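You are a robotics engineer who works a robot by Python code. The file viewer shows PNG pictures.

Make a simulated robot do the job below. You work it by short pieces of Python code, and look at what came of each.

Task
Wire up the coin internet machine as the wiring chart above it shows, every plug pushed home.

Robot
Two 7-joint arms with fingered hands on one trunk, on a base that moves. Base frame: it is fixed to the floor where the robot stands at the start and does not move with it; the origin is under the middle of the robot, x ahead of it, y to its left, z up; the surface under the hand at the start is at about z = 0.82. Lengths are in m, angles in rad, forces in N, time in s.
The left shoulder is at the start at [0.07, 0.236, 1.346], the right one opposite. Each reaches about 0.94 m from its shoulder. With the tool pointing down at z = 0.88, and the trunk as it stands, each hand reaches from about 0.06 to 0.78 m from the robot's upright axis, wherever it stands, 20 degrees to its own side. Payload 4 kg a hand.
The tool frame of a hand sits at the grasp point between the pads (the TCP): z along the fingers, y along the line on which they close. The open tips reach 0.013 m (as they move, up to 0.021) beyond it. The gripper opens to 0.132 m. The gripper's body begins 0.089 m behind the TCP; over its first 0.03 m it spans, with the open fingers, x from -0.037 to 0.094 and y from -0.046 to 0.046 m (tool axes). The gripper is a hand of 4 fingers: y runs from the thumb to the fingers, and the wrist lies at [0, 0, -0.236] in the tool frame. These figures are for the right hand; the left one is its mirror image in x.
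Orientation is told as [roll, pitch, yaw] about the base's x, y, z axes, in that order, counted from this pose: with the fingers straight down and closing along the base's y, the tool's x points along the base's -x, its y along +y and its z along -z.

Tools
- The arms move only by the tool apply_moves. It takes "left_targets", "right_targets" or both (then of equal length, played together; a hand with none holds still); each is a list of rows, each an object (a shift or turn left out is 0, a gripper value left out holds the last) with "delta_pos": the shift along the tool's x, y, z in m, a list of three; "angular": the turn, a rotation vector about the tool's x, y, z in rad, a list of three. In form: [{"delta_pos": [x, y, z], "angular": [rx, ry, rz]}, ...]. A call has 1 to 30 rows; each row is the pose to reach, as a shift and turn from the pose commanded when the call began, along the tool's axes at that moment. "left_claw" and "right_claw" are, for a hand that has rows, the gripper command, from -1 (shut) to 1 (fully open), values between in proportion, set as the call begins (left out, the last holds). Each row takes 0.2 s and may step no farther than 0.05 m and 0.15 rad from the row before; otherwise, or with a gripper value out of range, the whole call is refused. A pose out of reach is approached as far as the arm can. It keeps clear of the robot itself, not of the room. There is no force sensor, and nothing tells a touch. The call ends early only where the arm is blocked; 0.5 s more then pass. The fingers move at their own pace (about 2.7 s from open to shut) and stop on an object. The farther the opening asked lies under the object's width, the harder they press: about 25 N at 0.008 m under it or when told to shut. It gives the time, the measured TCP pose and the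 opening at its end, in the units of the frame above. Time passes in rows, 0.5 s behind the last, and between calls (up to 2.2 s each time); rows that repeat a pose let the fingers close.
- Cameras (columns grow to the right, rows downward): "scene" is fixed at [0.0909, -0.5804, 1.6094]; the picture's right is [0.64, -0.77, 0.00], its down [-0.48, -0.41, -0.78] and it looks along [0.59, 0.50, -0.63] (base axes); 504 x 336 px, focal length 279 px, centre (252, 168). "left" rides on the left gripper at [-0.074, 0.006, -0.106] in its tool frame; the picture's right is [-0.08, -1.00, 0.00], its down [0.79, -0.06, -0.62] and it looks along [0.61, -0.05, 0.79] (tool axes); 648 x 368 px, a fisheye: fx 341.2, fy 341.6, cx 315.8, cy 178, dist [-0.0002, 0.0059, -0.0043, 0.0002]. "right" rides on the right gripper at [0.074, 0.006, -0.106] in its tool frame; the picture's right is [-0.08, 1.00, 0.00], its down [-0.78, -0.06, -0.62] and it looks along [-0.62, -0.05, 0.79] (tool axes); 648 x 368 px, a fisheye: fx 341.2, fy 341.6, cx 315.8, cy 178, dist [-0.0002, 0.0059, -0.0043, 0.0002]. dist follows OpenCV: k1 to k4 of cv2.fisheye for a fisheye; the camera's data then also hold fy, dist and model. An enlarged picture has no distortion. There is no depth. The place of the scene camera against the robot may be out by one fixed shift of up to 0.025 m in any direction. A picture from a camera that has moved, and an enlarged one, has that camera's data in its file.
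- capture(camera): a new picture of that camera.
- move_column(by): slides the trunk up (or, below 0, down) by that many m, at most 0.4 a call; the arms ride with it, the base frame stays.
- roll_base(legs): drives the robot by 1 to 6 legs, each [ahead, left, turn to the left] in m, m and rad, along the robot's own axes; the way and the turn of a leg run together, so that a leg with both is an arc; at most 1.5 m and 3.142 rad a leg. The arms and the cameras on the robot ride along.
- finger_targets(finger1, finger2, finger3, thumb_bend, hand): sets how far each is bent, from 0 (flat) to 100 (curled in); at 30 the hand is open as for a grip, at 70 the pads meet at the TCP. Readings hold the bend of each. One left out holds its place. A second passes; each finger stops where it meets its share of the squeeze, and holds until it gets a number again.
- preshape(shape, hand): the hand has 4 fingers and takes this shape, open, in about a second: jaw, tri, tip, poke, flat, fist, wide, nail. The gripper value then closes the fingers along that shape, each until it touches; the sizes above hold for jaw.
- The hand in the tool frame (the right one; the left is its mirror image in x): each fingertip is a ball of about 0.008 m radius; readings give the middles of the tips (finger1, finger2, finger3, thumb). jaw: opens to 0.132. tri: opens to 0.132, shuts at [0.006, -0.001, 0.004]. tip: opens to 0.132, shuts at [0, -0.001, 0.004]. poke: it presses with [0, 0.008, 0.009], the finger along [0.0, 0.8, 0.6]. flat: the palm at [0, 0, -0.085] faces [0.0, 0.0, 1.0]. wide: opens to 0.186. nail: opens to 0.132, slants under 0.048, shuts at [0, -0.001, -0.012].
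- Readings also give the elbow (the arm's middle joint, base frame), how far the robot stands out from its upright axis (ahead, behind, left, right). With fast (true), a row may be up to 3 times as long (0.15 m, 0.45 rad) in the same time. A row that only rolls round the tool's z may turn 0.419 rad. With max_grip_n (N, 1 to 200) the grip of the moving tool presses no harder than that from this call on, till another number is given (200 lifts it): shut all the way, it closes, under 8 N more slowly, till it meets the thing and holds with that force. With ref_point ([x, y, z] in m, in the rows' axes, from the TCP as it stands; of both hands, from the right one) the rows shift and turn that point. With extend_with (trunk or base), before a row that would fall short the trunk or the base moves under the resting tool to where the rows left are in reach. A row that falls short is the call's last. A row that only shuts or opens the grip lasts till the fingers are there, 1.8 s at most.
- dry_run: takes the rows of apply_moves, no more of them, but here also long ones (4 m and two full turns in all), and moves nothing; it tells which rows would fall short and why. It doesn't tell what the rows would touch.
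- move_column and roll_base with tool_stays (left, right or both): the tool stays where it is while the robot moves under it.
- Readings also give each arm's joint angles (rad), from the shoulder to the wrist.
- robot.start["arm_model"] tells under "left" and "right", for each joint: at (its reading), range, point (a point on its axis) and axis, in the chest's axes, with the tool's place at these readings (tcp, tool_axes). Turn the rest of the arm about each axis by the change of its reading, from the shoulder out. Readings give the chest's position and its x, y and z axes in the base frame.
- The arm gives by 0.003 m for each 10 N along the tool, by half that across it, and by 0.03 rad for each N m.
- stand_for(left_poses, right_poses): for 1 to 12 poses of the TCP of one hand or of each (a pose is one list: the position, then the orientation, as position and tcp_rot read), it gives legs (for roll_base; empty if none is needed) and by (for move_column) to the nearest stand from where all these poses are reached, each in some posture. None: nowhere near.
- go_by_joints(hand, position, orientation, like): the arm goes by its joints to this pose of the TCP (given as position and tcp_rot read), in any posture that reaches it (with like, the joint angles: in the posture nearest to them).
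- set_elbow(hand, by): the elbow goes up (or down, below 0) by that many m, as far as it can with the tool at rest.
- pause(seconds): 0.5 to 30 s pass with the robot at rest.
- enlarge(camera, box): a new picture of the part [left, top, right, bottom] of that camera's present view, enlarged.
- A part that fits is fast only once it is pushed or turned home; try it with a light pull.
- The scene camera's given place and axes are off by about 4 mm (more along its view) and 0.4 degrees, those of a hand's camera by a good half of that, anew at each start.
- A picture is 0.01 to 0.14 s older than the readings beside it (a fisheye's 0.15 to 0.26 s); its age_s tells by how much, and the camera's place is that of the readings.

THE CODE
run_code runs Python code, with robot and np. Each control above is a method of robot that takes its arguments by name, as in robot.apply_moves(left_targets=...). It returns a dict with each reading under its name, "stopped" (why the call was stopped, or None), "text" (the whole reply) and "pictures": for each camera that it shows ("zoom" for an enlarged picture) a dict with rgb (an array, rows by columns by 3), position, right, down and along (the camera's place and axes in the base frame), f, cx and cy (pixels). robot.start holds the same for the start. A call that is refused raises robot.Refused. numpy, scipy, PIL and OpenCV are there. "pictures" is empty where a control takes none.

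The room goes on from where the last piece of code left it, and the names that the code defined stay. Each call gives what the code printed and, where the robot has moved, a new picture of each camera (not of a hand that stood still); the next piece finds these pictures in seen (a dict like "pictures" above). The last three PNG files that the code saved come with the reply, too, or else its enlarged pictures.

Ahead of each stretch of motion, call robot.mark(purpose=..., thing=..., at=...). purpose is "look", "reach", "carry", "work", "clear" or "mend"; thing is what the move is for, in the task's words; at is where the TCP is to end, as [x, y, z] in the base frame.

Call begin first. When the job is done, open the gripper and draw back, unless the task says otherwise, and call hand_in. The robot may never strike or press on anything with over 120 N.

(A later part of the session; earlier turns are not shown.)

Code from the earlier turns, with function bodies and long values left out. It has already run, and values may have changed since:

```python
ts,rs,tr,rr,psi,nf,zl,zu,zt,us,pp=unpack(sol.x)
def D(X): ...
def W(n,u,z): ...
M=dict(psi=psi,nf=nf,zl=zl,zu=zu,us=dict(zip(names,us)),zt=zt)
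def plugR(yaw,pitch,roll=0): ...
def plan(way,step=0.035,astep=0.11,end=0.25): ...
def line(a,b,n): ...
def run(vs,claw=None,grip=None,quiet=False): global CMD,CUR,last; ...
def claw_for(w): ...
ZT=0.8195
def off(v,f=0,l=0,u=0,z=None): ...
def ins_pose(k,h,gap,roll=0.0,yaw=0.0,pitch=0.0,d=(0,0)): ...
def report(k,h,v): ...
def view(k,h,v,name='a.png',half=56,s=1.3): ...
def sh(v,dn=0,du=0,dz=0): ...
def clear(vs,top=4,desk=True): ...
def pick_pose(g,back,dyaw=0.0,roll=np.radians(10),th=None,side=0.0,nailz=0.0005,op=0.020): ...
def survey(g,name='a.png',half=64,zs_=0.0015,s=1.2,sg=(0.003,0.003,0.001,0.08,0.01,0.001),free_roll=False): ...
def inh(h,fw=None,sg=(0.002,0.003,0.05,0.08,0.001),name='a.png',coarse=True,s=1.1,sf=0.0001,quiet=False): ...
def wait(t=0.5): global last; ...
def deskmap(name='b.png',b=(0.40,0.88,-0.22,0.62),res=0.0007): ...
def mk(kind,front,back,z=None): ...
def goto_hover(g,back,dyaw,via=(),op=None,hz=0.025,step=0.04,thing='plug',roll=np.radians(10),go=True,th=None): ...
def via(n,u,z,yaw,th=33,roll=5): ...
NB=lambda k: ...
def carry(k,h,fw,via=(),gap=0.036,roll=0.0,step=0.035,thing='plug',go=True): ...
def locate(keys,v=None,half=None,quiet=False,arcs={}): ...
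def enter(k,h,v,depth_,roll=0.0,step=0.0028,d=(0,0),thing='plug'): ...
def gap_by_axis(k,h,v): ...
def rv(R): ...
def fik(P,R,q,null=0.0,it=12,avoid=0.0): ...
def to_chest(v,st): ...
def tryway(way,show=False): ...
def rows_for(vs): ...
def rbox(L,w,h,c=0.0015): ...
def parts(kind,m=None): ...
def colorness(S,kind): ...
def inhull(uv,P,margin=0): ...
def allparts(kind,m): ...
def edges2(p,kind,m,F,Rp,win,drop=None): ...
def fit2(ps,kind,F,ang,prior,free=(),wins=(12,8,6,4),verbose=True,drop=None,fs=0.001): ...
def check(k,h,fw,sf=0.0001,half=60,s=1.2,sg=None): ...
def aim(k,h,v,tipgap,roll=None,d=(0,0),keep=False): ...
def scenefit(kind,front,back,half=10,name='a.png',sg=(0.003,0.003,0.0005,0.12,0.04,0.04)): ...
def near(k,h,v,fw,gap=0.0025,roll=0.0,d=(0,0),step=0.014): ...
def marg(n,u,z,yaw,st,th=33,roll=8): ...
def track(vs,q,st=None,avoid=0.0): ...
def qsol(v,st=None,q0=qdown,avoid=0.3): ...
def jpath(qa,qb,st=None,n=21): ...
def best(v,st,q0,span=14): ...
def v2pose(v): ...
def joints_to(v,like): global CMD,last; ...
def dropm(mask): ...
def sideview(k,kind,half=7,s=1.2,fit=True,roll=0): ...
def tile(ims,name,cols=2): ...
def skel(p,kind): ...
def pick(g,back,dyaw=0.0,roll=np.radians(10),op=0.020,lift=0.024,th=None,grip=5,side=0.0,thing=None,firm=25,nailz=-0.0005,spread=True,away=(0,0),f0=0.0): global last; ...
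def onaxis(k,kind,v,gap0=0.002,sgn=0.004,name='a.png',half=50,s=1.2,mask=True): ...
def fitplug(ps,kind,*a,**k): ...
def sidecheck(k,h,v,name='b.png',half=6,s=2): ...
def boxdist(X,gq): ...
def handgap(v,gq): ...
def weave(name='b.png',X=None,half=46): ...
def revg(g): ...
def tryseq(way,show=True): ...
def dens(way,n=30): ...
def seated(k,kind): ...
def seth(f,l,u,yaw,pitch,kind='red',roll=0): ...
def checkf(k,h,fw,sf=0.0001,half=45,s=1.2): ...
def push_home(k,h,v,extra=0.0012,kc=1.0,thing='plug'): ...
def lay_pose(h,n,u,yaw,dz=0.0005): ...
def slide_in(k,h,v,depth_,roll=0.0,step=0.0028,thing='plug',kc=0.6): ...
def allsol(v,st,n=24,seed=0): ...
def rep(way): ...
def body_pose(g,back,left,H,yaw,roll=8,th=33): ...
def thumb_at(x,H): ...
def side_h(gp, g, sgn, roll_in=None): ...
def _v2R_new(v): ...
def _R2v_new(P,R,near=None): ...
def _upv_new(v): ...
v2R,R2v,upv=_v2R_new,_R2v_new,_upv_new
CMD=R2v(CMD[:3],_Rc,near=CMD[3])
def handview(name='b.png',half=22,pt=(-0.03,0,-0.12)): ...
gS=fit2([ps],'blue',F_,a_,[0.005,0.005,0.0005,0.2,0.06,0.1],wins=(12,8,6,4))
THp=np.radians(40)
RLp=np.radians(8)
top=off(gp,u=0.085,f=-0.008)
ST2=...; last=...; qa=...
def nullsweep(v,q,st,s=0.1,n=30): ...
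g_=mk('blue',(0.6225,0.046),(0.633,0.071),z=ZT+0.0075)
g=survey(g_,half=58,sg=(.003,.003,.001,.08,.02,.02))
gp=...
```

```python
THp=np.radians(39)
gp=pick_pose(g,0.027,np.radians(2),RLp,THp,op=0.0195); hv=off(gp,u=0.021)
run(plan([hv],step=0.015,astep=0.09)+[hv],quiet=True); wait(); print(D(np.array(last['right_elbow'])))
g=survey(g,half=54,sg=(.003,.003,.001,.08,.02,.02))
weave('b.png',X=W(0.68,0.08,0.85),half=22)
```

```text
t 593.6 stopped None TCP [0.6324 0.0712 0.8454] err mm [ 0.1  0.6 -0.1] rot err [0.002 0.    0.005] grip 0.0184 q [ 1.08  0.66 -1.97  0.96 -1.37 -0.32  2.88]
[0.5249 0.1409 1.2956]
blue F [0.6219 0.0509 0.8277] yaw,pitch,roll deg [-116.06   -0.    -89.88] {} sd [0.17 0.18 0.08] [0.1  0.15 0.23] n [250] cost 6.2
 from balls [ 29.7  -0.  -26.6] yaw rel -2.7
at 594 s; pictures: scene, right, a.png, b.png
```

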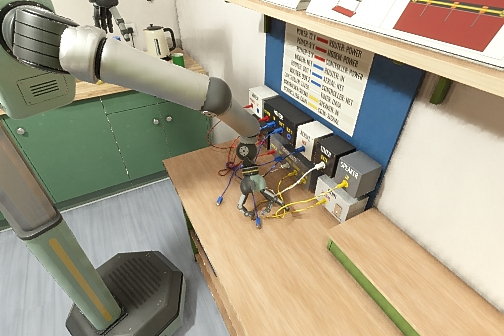

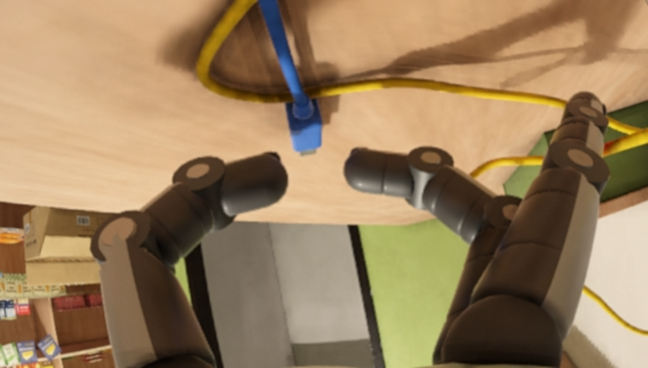

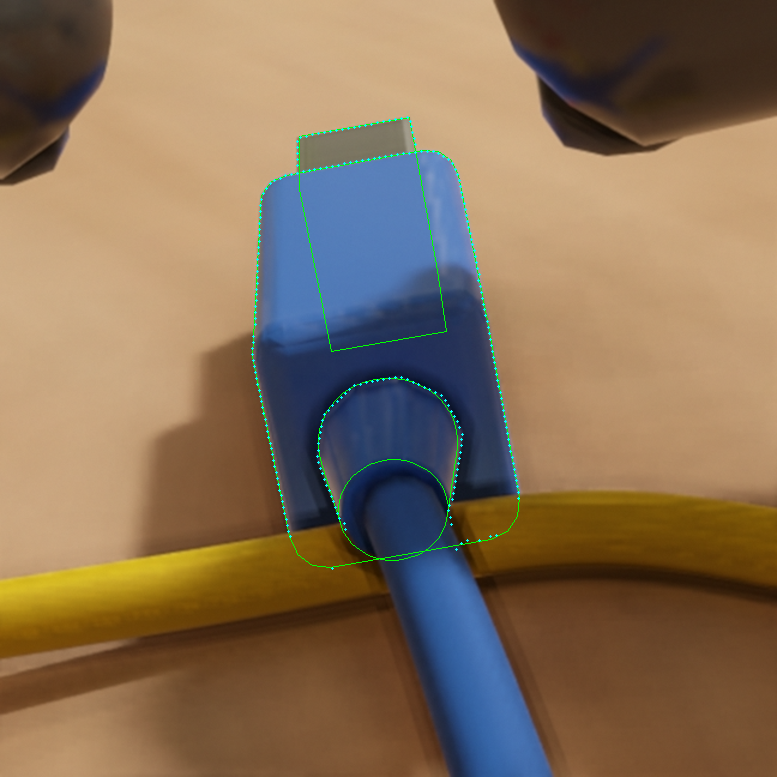

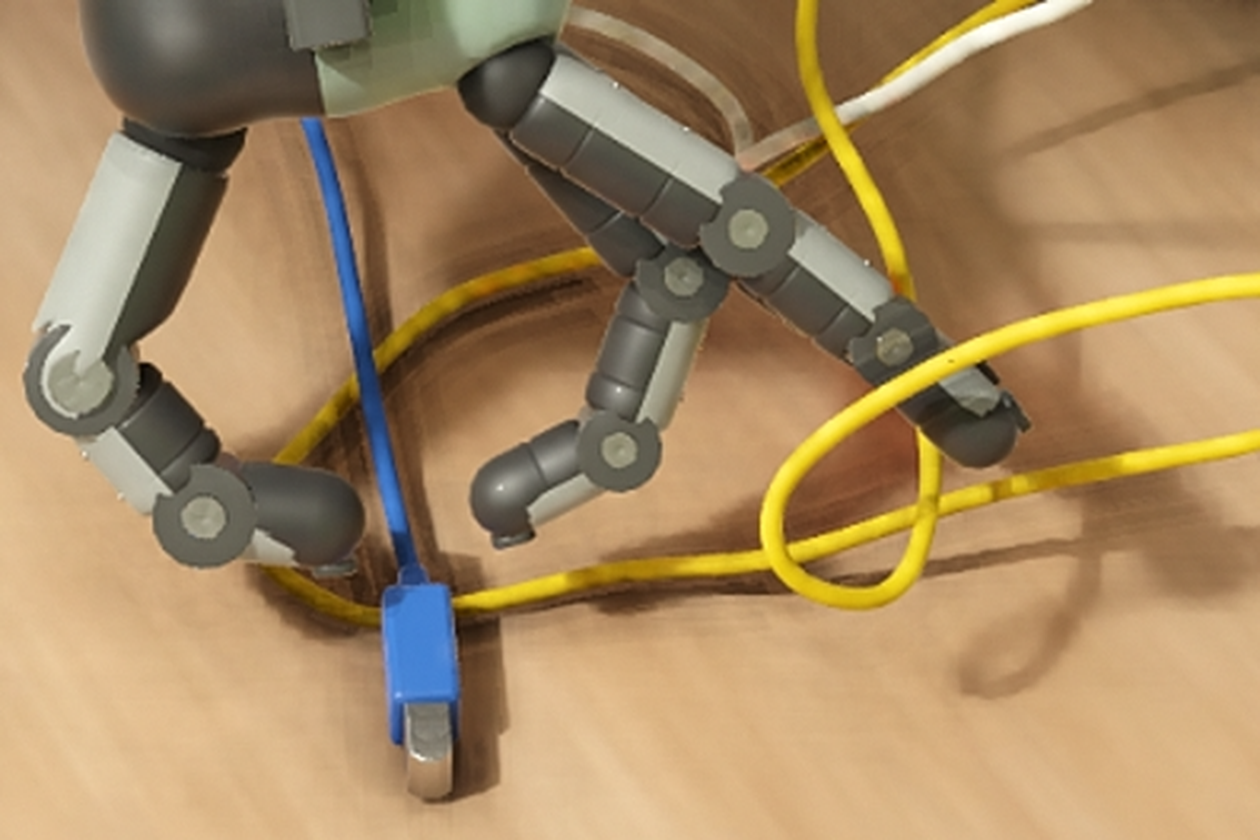

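```python
h=pick(g,0.027,np.radians(2),roll=RLp,op=0.0195,th=THp,nailz=0.0018,thing='blue cord plug to MODEM NET',lift=0.03,away=(-0.012,0.010))
h=inh(h,None,sg=(.002,.003,.08,.12,.1),sf=.002)
weave('b.png',X=W(0.68,0.08,0.85),half=22)
```

```text
clear mm [('tdip', 'desk', 5.2), ('f1tip', 'desk', 6.3), ('f1dip', 'desk', 15.2)]
 down err [ 1.6  0.9 -0.7] shut err [1.3 1.3 0.3] grip 0.0088 [12.0, 73.0, 14.0, 56.0]
 firm 0.0063 [[0.0004, 0.0107, -0.0116], [0.0004, -0.0144, -0.0132]]
t 600.3 stopped None TCP [0.6207 0.0804 0.8633] err mm [0.7 0.2 0.2] rot err [0.002 0.002 0.006] grip 0.1025 q [ 1.1   0.71 -1.93  1.09 -1.44 -0.35  2.96]
[[0.0232, 0.1013, -0.0116], [0.0004, 0.0107, -0.0116], [-0.0229, 0.1036, -0.0126], [0.0004, -0.0144, -0.0132]] [2.0, 74.0, 1.0, 90.0]
 in hand from balls (fwd,left,up) mm [28.22 -0.68 -9.36] yaw,pitch,roll [ -1.32  -6.9  -91.55] n 152
at 600 s; pictures: scene, right, a.png, b.png
```

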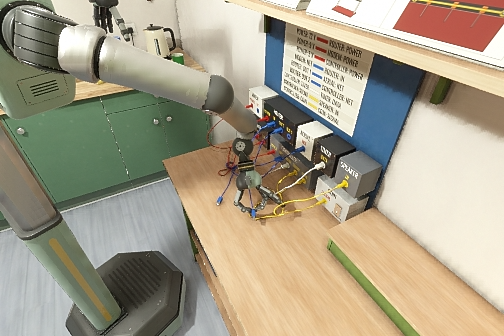

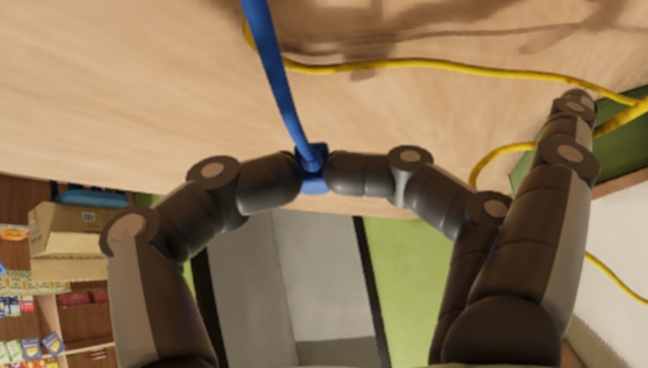

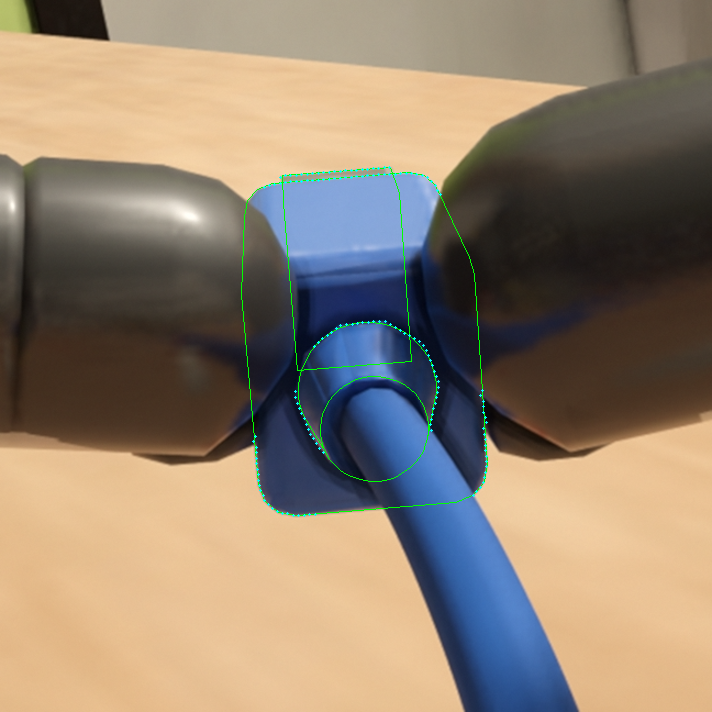

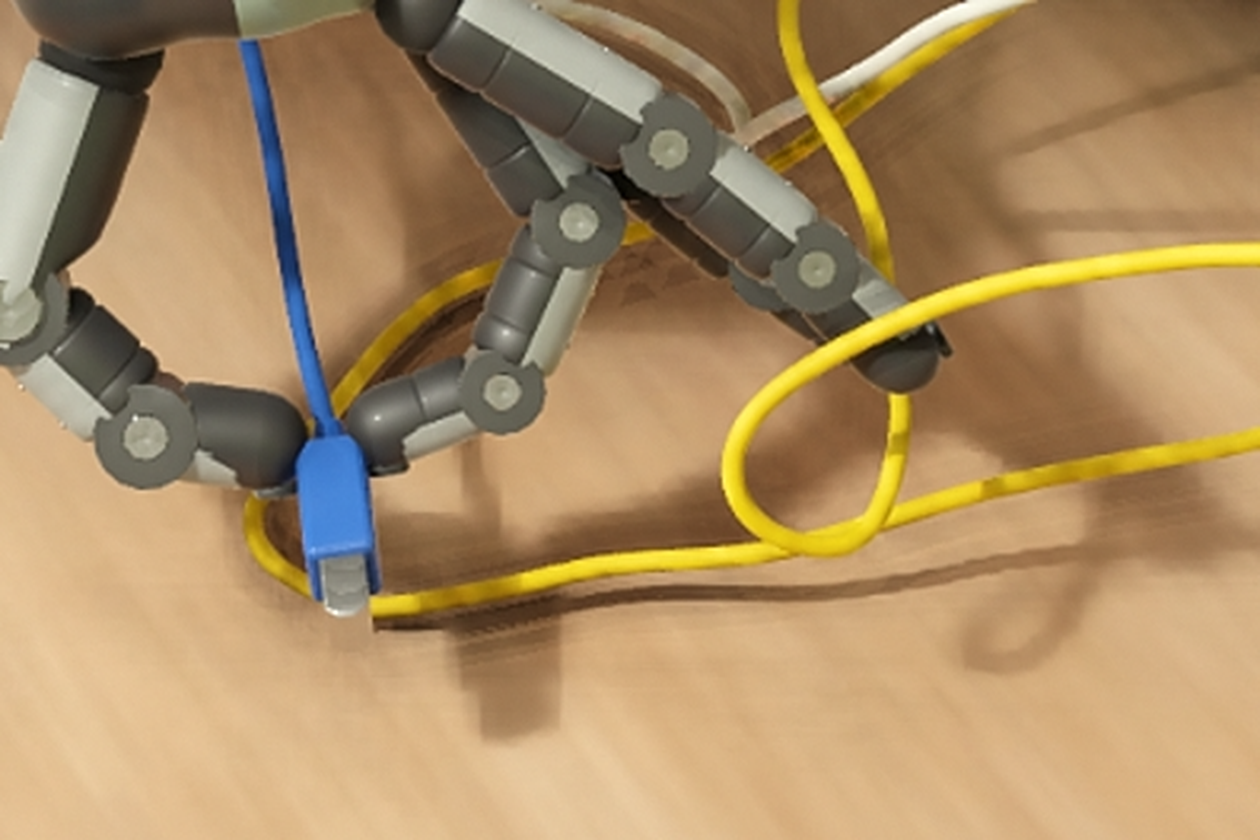

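```python
k='m_net'; RL=0.0
so=ins_pose(k,h,0.03); hm=ins_pose(k,h,0.0); print(D(hm[:3]),np.degrees(hm[3:]-[psi,0,0])); clear([hm])
Rm=v2R(hm)
for nm,pt in dict(g1=(-0.055,0,-0.103),g2=(-0.055,0,-0.135),palm=(-0.033,0,-0.089),palm2=(-0.036,0,-0.105)).items(): print(nm,(D(hm[:3]+Rm@np.array(pt))-[M['nf'],0,0]).round(3))
print(handgap(hm,seated('m_pow','red')),handgap(hm,seated('r_pow','red')))
for nm,vc in dict(a=[via(0.585,0.10,0.895,-95,38,9),via(0.60,0.18,0.98,-50,36,22),via(0.66,0.38,1.06,-15,34,62),via(0.735,0.487,1.04,-7,34,88)],
                  b=[via(0.585,0.10,0.895,-95,38,9),via(0.60,0.14,0.96,-30,34,15),via(0.65,0.25,1.05,-5,33,75),via(0.735,0.48,1.045,-7,34,90)]).items():
    print(nm,rep(vc+[so,ins_pose(k,h,-0.008)]))
    vs=plan(vc+[so]); q_,mn,pts=track(vs,np.array(last['right_joint angles']),ST2,avoid=0.2); print(mn,q_.round(2)); clear(vs)
```

```text
[0.8465 0.4988 1.0087] [-6.9298 34.1349 91.5425]
 clear mm [('f3dip', 'MODEM', 17.0), ('f3dip', 'ROUTER', 19.6), ('ttip', 'MODEM', 19.8), ('f2tip', 'MODEM', 20.9)]
g1 [-0.046  0.385  1.005]
g2 [-0.066  0.36   1.004]
palm [-0.054  0.409  1.006]
palm2 [-0.062  0.395  1.005]
{'ttip': np.float64(47.6), 'tdip': np.float64(57.8), 'f2tip': np.float64(48.2), 'f2dip': np.float64(58.8), 'f1tip': np.float64(91.2)} {'ttip': np.float64(58.0), 'tdip': np.float64(52.6), 'f2tip': np.float64(58.0), 'f2dip': np.float64(53.2), 'f1tip': np.float64(97.9)}
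a  row 2, 3, 4, 5, 6, 10 (row 2: joint 5, 7 at its end (1 is at the shoulder); short by 0.007 m and 0.035 rad; another posture of the arm reache
-0.4205725705404486 [ 0.76  0.6  -1.72  0.98  0.87  0.18  1.36]
 clear mm [('f3tip', 'MODEM', 43.4), ('f3dip', 'MODEM', 45.3), ('f3dip', 'ROUTER', 46.6), ('tdip', 'desk', 47.1)]
b  row 2, 3, 4 (row 2: joint 5, 7 at its end (1 is at the shoulder); short by 0.012 m and 0.052 rad; another posture of the arm reaches the last
-0.10178746968543573 [ 0.72  0.61 -1.61  1.    0.81  0.23  1.3 ]
 clear mm [('f3tip', 'MODEM', 43.4), ('f3dip', 'MODEM', 45.3), ('f3dip', 'ROUTER', 46.6), ('tdip', 'desk', 47.6)]
at 600 s; pictures: scene
```

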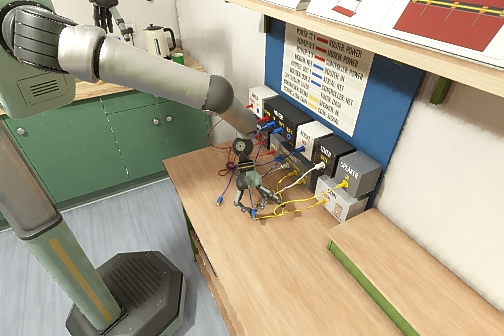

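```python
qa=np.array(last['right_joint angles'])
tail=[via(0.65,0.25,1.05,-5,33,70),via(0.735,0.48,1.045,-7,34,90),so,ins_pose(k,h,-0.008)]
for w1 in ((0.59,0.06,0.885,-90,33,8),(0.59,0.05,0.885,-90,39,0),(0.59,0.06,0.885,-90,39,18),(0.595,0.05,0.88,-85,28,8),(0.60,0.04,0.885,-80,39,8),(0.59,0.07,0.88,-85,45,8)):
    for w2 in ((0.60,0.06,0.93,-30,33,10),):
        q_,e_,m_,_=fik(*to_chest(via(*w1),ST2),qa,it=30)
        print(w1,q_.round(2),rep([via(*w1),via(*w2)]+tail))
```

```text
(0.59, 0.06, 0.885, -90, 33, 8) [ 1.16  1.01 -2.01  1.64 -1.28 -0.66  2.78] OK
(0.59, 0.05, 0.885, -90, 39, 0) [ 1.16  0.89 -2.02  1.47 -1.4  -0.53  2.73] OK
(0.59, 0.06, 0.885, -90, 39, 18) [ 1.13  0.91 -2.08  1.65 -1.38 -0.84  3.06]  row 2, 3 (row 2: joint 5, 7 at its end (1 is at the shoulder); short by 0.008 m and 0.07 rad; another posture of the arm reaches the last pos
(0.595, 0.05, 0.88, -85, 28, 8) [ 1.17  1.12 -2.02  1.69 -1.1  -0.67  2.55] OK
(0.6, 0.04, 0.885, -80, 39, 8) [ 1.17  0.99 -2.1   1.64 -1.25 -0.79  2.68] OK
(0.59, 0.07, 0.88, -85, 45, 8) [ 1.12  0.78 -2.09  1.51 -1.48 -0.72  2.96] OK
at 600 s; pictures: scene
```

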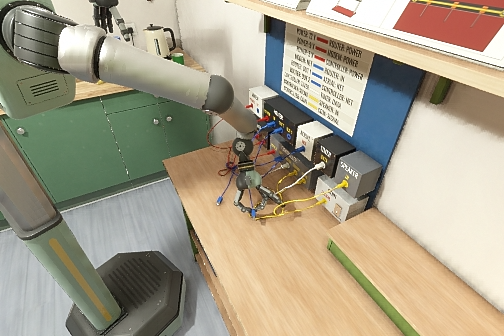

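```python
vc=[via(0.585,0.066,0.887,-90,32,6),via(0.595,0.085,0.945,-32,33,12),via(0.645,0.26,1.05,-5,33,68),via(0.735,0.48,1.045,-7,34,90)]
r_=rep(vc+[so,ins_pose(k,h,-0.008)]); print(r_)
if r_=='OK':
    h,v=carry(k,h,None,via=vc,gap=0.03,roll=RL,step=0.03,thing='blue cord plug to MODEM NET')
    print(D(np.array(last['right_elbow']))); weave('b.png',X=W(0.76,0.36,0.95),half=40)
```

```text
OK
 clear mm [('f3tip', 'MODEM', 43.4), ('f3dip', 'MODEM', 45.3), ('tdip', 'desk', 45.7)]
t 609.4 stopped None TCP [0.8169 0.4997 1.0065] err mm [ 0.4  0.9 -2.2] rot err [-0.005  0.005  0.004] grip 0.1036 q [ 0.79  0.61 -1.79  0.99  0.91  0.14  1.39]
 in hand from balls (fwd,left,up) mm [ 28.77  -0.86 -11.88] yaw,pitch,roll [ -1.62 -10.9  -91.6 ] n 113
 rings [('p5', 50, 12.01), ('p9', 69, 11.99), ('p12', 55, 11.99), ('r_pow', 98, 12.02), ('m_net', 70, 11.9), ('m_pow', 99, 11.98)] cost 2.35 true - CMD [-1.14  3.81 -2.57]
 tip - hole (n,u,z) mm [-19.02   7.02  -2.85] yaw,pitch,roll [ 4.24 -0.45 -0.29]
 f3 front - face mm [ -37.3  476.3 1109.4]
[0.4826 0.1421 1.2264]
at 609 s; pictures: scene, right, a.png, b.png
```

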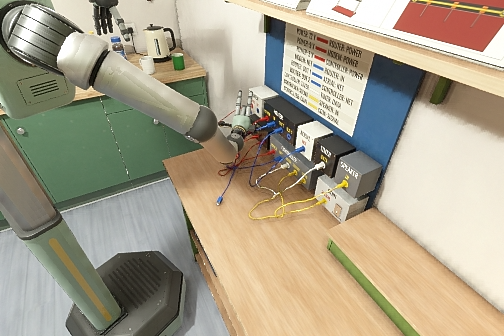

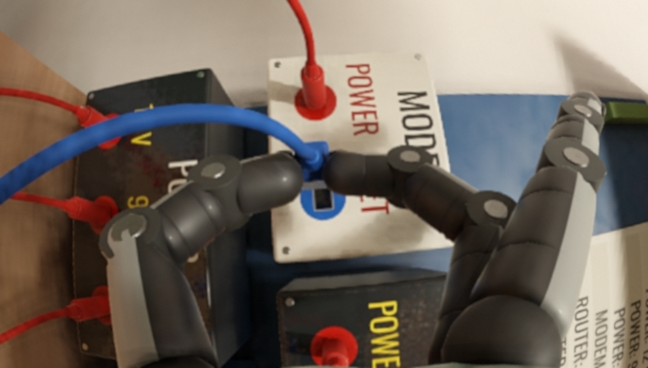

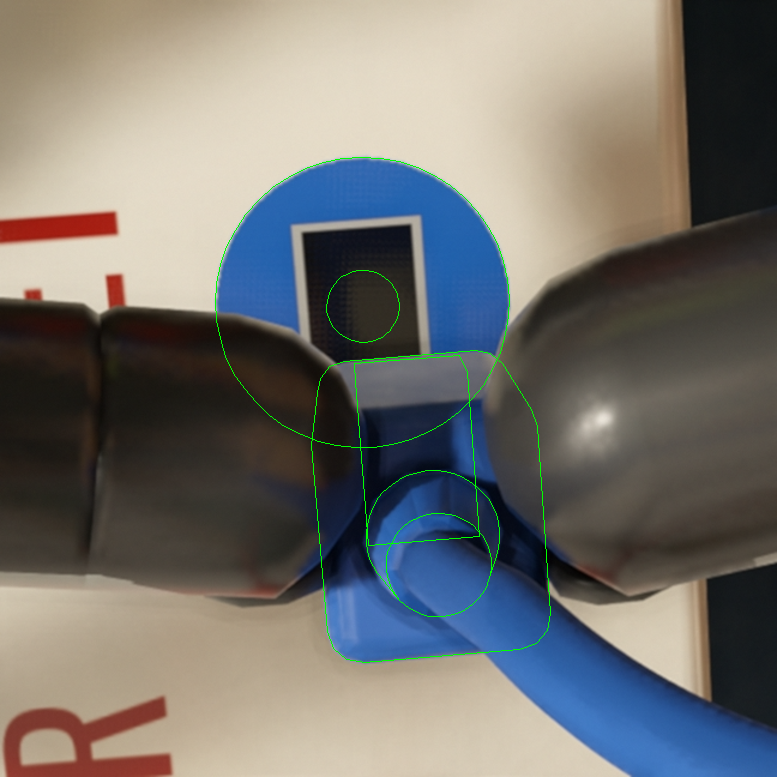

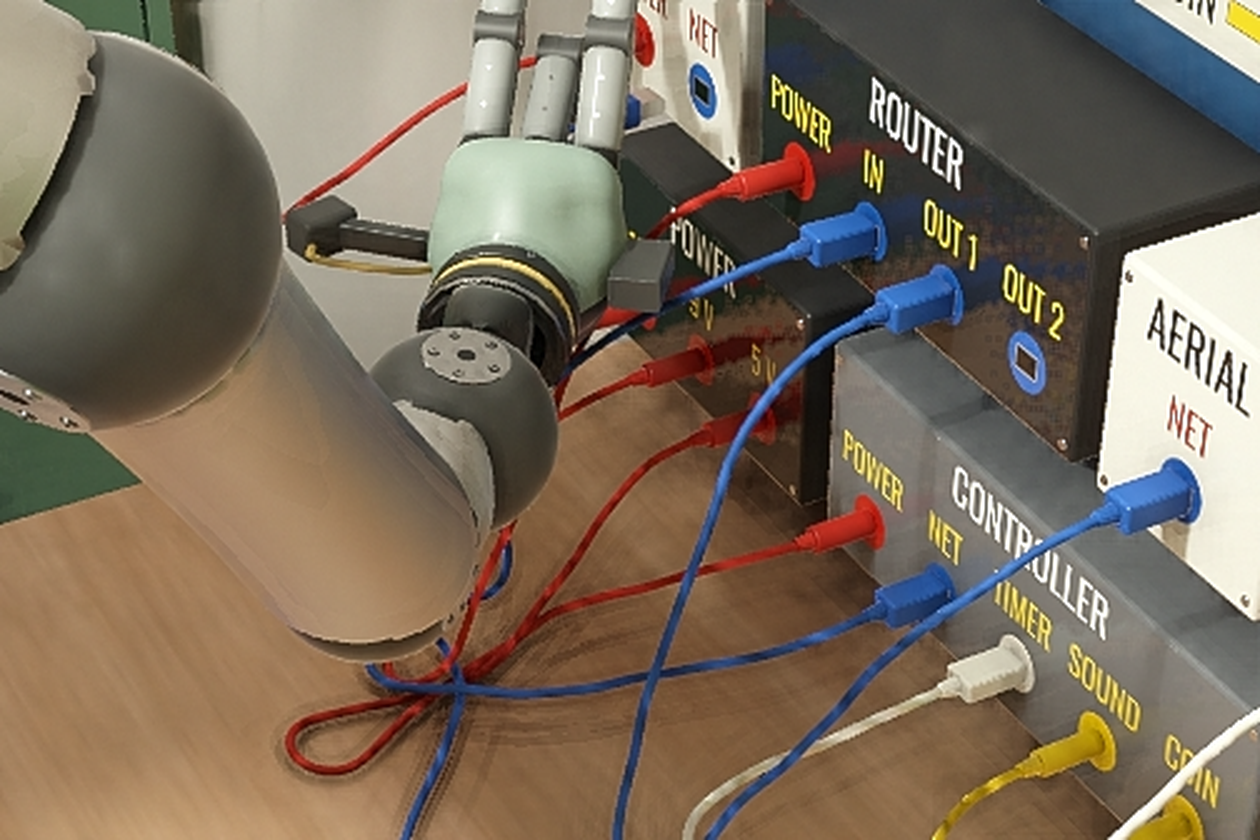

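```python
sidecheck(k,h,v,name='c.png',half=5)
FW=0.0286
h=inh(h,FW,name=None,sg=(.001,.001,.04,.04,.03),coarse=False)
a=aim(k,h,v,0.0022,roll=RL); run(plan([a],step=0.012),quiet=True); wait()
def checkr(k,h,fw,sf=0.0001,half=45,s=1.2):
    h=inh(h,fw,name=None,sf=sf,sg=(.001,.001,.04,.04,.03),coarse=False)
    v=locate(NB(k)); report(k,h,v); view(k,h,v,half=half,s=s); return h,v
h,v=checkr(k,h,FW); sidecheck(k,h,v,half=5)
```

```text
in hand from balls (fwd,left,up) mm [ 28.6   -0.82 -11.78] yaw,pitch,roll [ -1.62 -10.88 -91.57] n 112
t 611.1 stopped None TCP [0.8316 0.4964 1.0105] err mm [-2.   2.1 -0.8] rot err [-0.002  0.003  0.003] grip 0.104 q [ 0.78  0.58 -1.75  0.95  0.92  0.09  1.38]
 in hand from balls (fwd,left,up) mm [ 28.6   -0.83 -11.82] yaw,pitch,roll [ -1.72 -10.98 -91.66] n 112
 rings [('p5', 100, 12.18), ('p9', 99, 12.18), ('p12', 87, 12.17), ('r_pow', 96, 12.19), ('m_net', 40, 12.47), ('m_pow', 99, 12.15)] cost 2.62 true - CMD [-1.08  3.96 -2.43]
 tip - hole (n,u,z) mm [-2.14  0.2   0.18] yaw,pitch,roll [0.08 0.04 0.11]
at 611 s; pictures: scene, right, c.png, a.png, b.png
```

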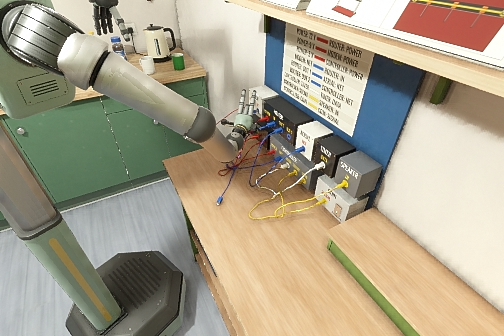

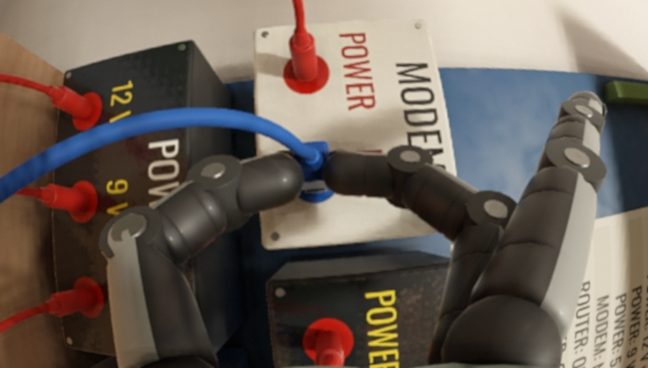

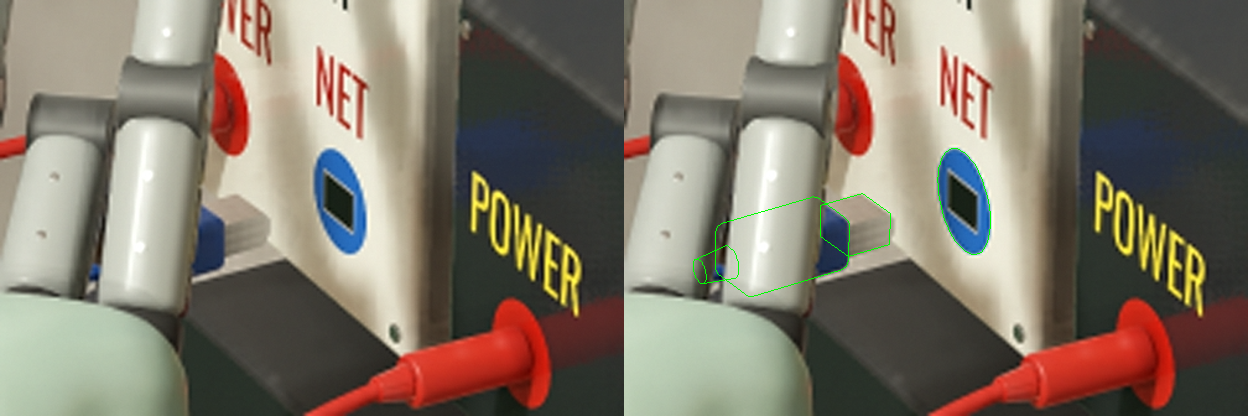

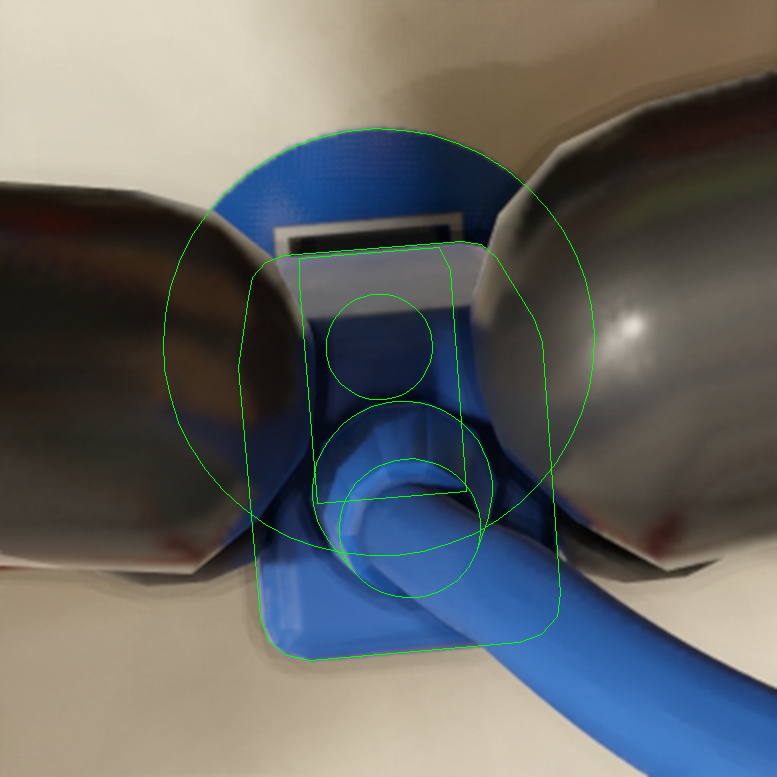

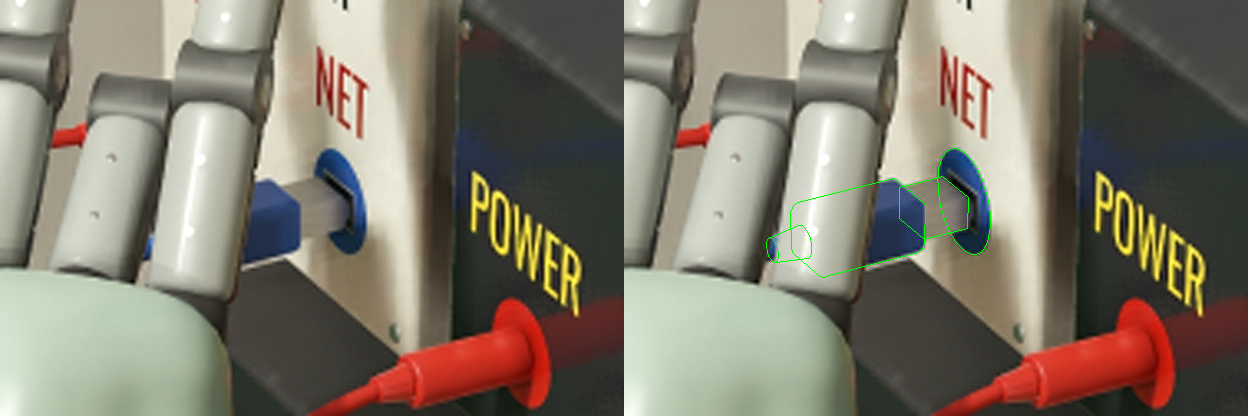

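```python
enter(k,h,v,0.0095,roll=RL,thing='blue cord plug into MODEM NET',d=(0,0))
h2,v=checkr(k,h,None,sf=0.0006); sidecheck(k,h2,v,half=5); weave('c.png',X=W(0.81,0.42,1.0),half=14)
```

```text
t 612.9 stopped None TCP [0.8411 0.4955 1.0089] err mm [-4.1  1.3 -2.2] rot err [0.001 0.003 0.005] grip 0.1043 q [ 0.78  0.56 -1.74  0.9   0.9   0.12  1.4 ]
 in hand from balls (fwd,left,up) mm [ 28.52  -0.77 -11.89] yaw,pitch,roll [ -1.77 -11.22 -91.78] n 108
 rings [('p5', 100, 12.09), ('p9', 99, 12.09), ('p12', 99, 12.07), ('r_pow', 98, 12.09), ('m_pow', 99, 12.05)] cost 1.89 true - CMD [-4.63  3.72 -2.44]
 tip - hole (n,u,z) mm [ 5.89 -0.02  0.03] yaw,pitch,roll [ 0.4  -0.05  0.02]
at 613 s; pictures: scene, right, a.png, b.png, c.png
```

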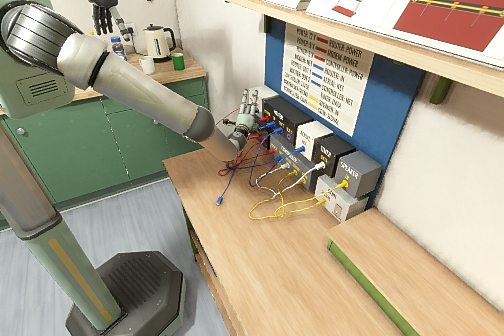

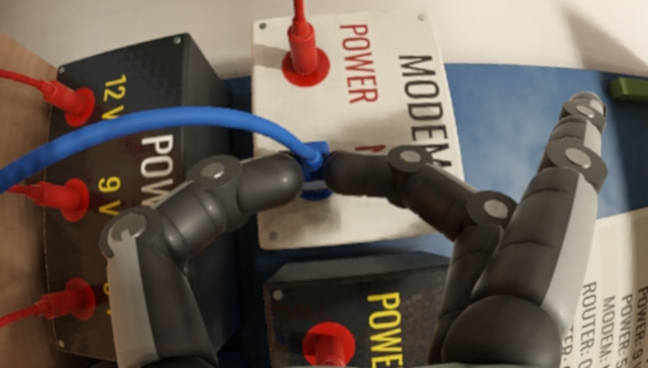

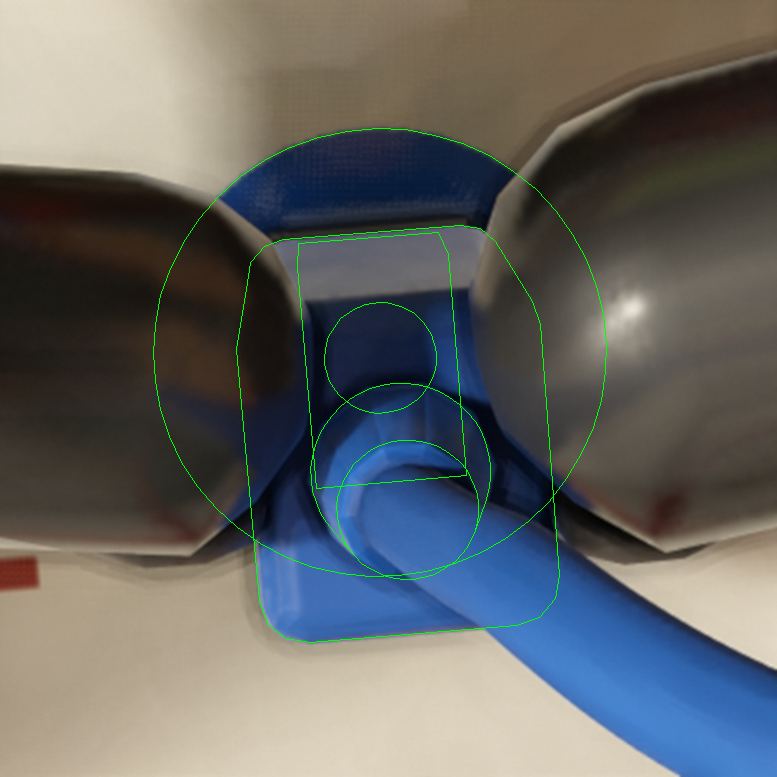

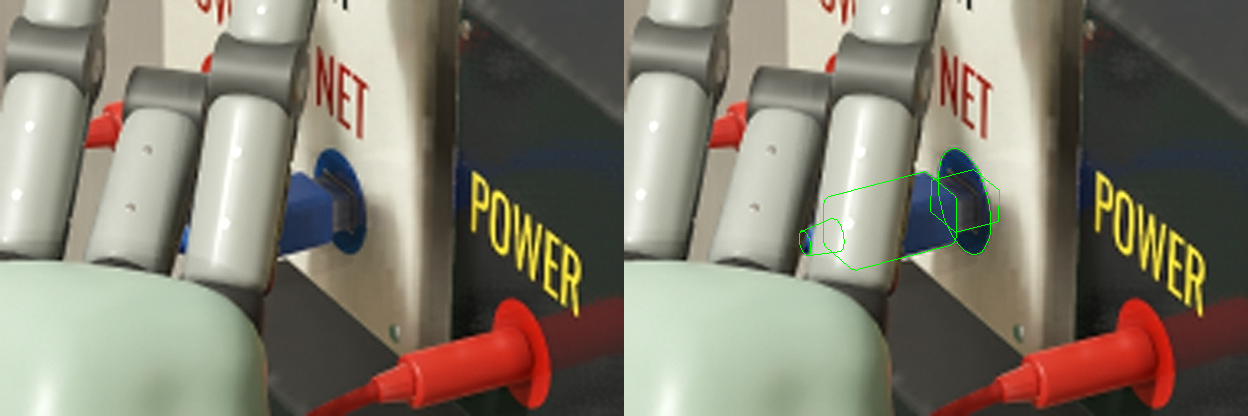

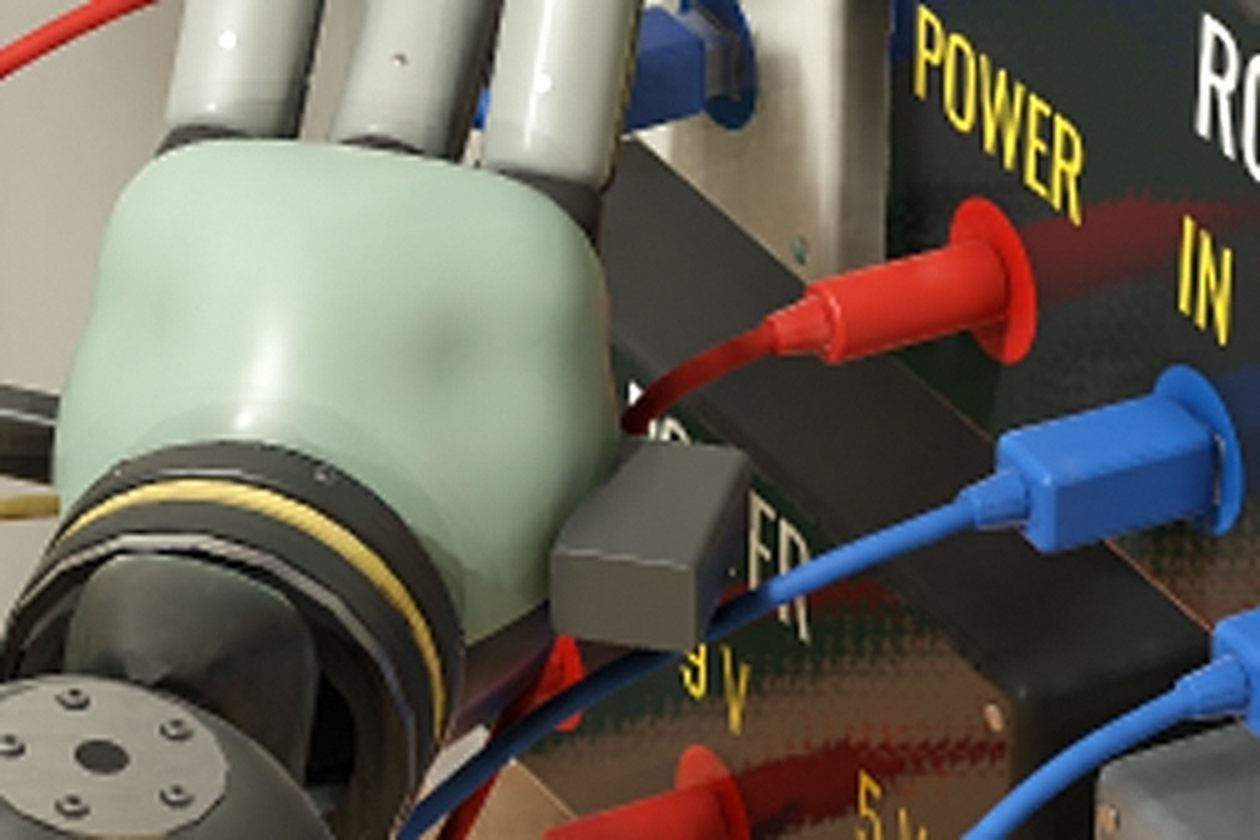

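```python
v_prev=v.copy()
push_home(k,h2,v,extra=0.0027,thing='blue cord plug home in MODEM NET')
h3,v=checkr(k,h2,None,sf=0.0008); print(np.array(gap_by_axis(k,h3,v))*1000,'hand moved',D(v[:3]-v_prev[:3])*1000)
a1,a2=sideview(k,'blue',half=4); tile([a1,a2],'b.png')
```

```text
t 614.8 stopped None TCP [0.8467 0.4971 1.0091] err mm [-6.7  2.8 -2. ] rot err [0.001 0.003 0.006] grip 0.1047 q [ 0.78  0.55 -1.72  0.86  0.89  0.14  1.42]
 in hand from balls (fwd,left,up) mm [ 28.81  -0.62 -11.54] yaw,pitch,roll [ -1.65 -10.49 -91.79] n 108
 rings [('p5', 100, 12.09), ('p9', 99, 12.07), ('p12', 99, 12.07), ('r_pow', 87, 12.08), ('m_pow', 99, 12.02)] cost 1.49 true - CMD [-7.17  3.99 -2.59]
 tip - hole (n,u,z) mm [11.69  0.01  0.02] yaw,pitch,roll [-0.19  0.03  0.07]
[-0.257  -0.3895] hand moved [ 5.5757  0.4771 -0.1743]
m_net ring (79, np.float64(12.11), array([ 0. , -0.5, -0.1])) front - hole [ 0.66  0.22 -0.04] [ 0.2  0.1 -0. ] 67
at 615 s; pictures: scene, right, a.png, b.png
```

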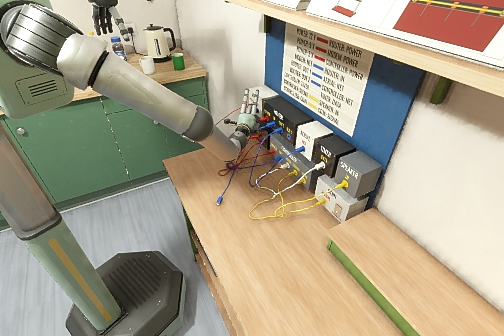

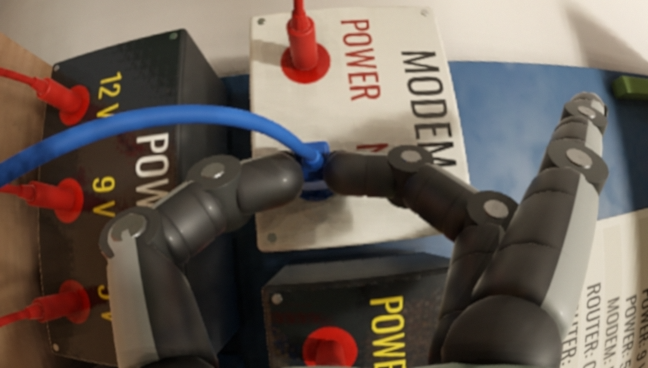

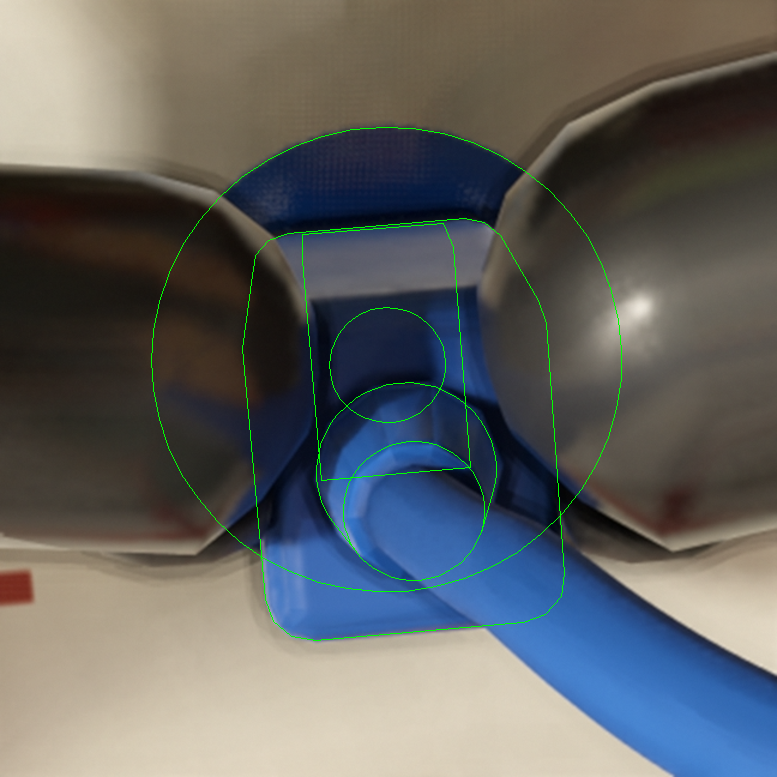

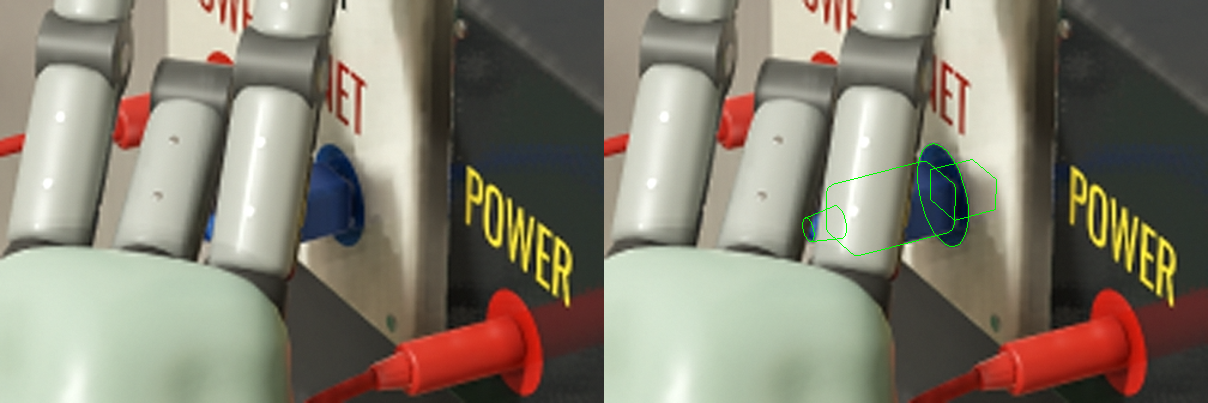

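```python
w=CMD.copy(); w[:3]=v[:3]; w=sh(w,0.0006,-0.0032,0.0022)
r1=sh(w,-0.015,-0.019); r2=sh(w,-0.055,-0.028,0.045); r2[5]=np.radians(82)
gC2=scenefit('blue',(0.5415,0.2213),(0.561,0.241),name='a.png')
RLp=np.radians(8)
def cpose(yaw,th):
    p_=pick_pose(gC2,0.028,np.radians(yaw)-(gC2['ang'][0]-psi),RLp,np.radians(th),op=0.021); p_[3]=psi+np.radians(yaw); return p_
for th,dy in ((33,3),(30,6),(28,10),(25,10)):
    gp=cpose(-134+dy,th); gq=cpose(226+dy,th)
    print(th,dy,'neg a',rep([r1,r2,via(0.68,0.38,1.05,-25,33,45),via(0.60,0.26,0.93,-80,th,10),off(gp,u=0.04),gp]))
    print(th,dy,'neg b',rep([r1,r2,via(0.68,0.38,1.05,-50,33,70),via(0.60,0.27,0.95,-110,th,35),off(gp,u=0.04),gp]))
    print(th,dy,'pos  ',rep([r1,r2,via(0.66,0.40,1.05,30,33,35),via(0.57,0.30,0.94,140,th,8),off(gq,u=0.04),gq]))
```

```text
blue F [0.5416 0.2211 0.8258] yaw,pitch,roll deg [-134.07    0.16    0.01] {} sd [0.35 0.39 0.5 ] [0.46 0.66 1.4 ] n [100] cost 1.4
33 3 neg a  row 19, 20, 21, 22 (row 19: joint 6 at its end (1 is at the shoulder); short by 0.008 m and 0.157 rad; another posture of the arm reaches the
33 3 neg b  row 13, 14, 15, 16, 17, 18, 19, 20, 21, 22, 23 (row 13: the arm would meet the robot's body; short by 0.014 m and 0.105 rad; another posture 
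33 3 pos   OK
30 6 neg a  row 20, 21 (row 20: joint 6 at its end (1 is at the shoulder); short by 0.004 m and 0.07 rad; another posture of the arm reaches the last pos
30 6 neg b  row 13, 14, 15, 16, 17, 18, 19, 20, 21, 22 (row 13: the arm would meet the robot's body; short by 0.024 m and 0.157 rad; another posture of t
30 6 pos   OK
28 10 neg a OK
28 10 neg b  row 13, 14, 15, 16, 17, 18, 19, 20, 21, 22 (row 13: the arm would meet the robot's body; short by 0.02 m and 0.14 rad; another posture of the
28 10 pos   OK
25 10 neg a OK
25 10 neg b  row 13, 14, 15, 16, 17, 18, 19, 20, 21, 22 (row 13: the arm would meet the robot's body; short by 0.019 m and 0.122 rad; another posture of t
25 10 pos   OK
at 615 s; pictures: scene, a.png
```

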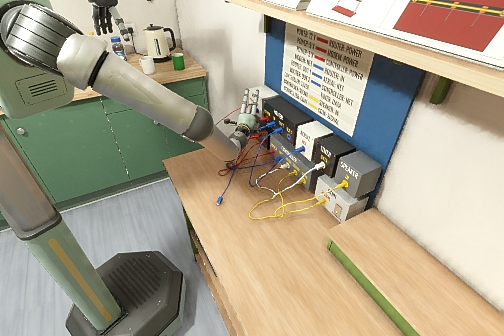

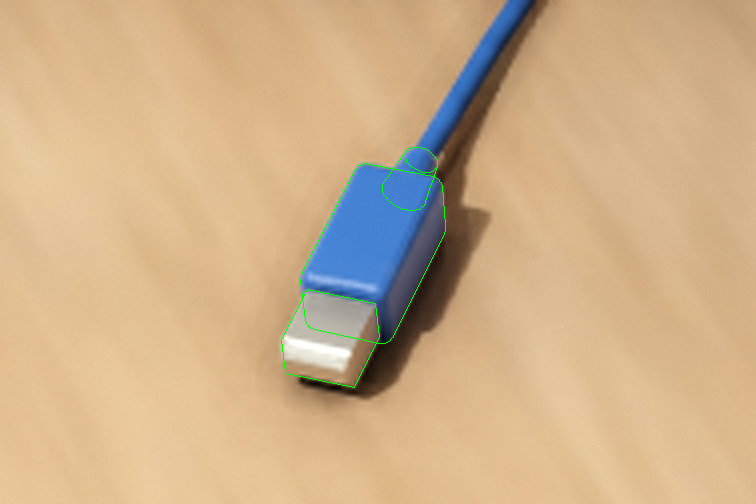

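```python
THp=np.radians(28); DY=np.radians(11)
gp=cpose(-134+11,28); hv=off(gp,u=0.024)
mid=[via(0.68,0.38,1.05,-25,33,45),via(0.60,0.26,0.93,-80,28,10),off(hv,u=0.016,f=-0.004),hv]
print(rep([r1,r2]+mid+[gp])); clear(plan([r1,r2]+mid+[gp]))
robot.mark(purpose='clear',thing='blue cord plug in MODEM NET',at=r2[:3].tolist())
run([w,w],claw=claw_for(0.018),grip=25,quiet=True)
run(plan([r1,r2],step=0.018,end=0.8))
robot.mark(purpose='reach',thing='blue cord plug for ROUTER OUT 2',at=gp[:3].tolist())
run(plan(mid,step=0.036)+[hv],claw=claw_for(0.0215),quiet=True); wait()
g=survey(gC2,half=54,sg=(.003,.003,.001,.05,.02,.02))
ims=[]
for kk,kd in (('m_net','blue'),('r_in','blue'),('r_pow','red')): ims+=list(sideview(kk,kd,half=4,s=1.0))
tile(ims,'b.png')
weave('c.png',X=W(0.70,0.33,0.88),half=44)
```

```text
OK
 clear mm [('tdip', 'desk', 5.5), ('f1tip', 'desk', 9.3), ('f2dip', 'desk', 15.6), ('f1dip', 'desk', 20.1)]
t 617.4 stopped None TCP [0.7904 0.4689 1.0541] err mm [-1.4  1.7 -1.6] rot err [0.002 0.004 0.008] grip 0.0186 q [ 0.96  0.88 -1.9   1.51  0.78 -0.15  1.16]
t 625.8 stopped None TCP [0.5579 0.2379 0.8471] err mm [-0.1  0.3 -0.9] rot err [0.002 0.003 0.006] grip 0.0213 q [ 0.03  0.32 -0.27  1.56  0.04 -1.9   1.16]
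blue F [0.5433 0.2198 0.8275] yaw,pitch,roll deg [-134.23   -0.3    -0.27] {} sd [0.19 0.12 0.12] [0.1 0.2 0.3] n [307] cost 10.0
 from balls [ 28.4  -0.8 -30. ] yaw rel -11.4
m_net ring (86, np.float64(12.09), array([ 0. , -0.4, -0.1])) front - hole [ 0.41  0.15 -0.01] [ 0.1  0.1 -0.2] 76
r_in ring (85, np.float64(12.15), array([ 0. , -0.4, -0.1])) front - hole [-0.61 -0.14  0.09] [-1.2 -1.   0.1] 84
r_pow ring (95, np.float64(12.14), array([-0. , -0.5, -0.1])) front - hole [-0.17 -0.05  0.01] [-0.1 -0.2 -0. ] 72
at 626 s; pictures: scene, right, a.png, b.png, c.png
```

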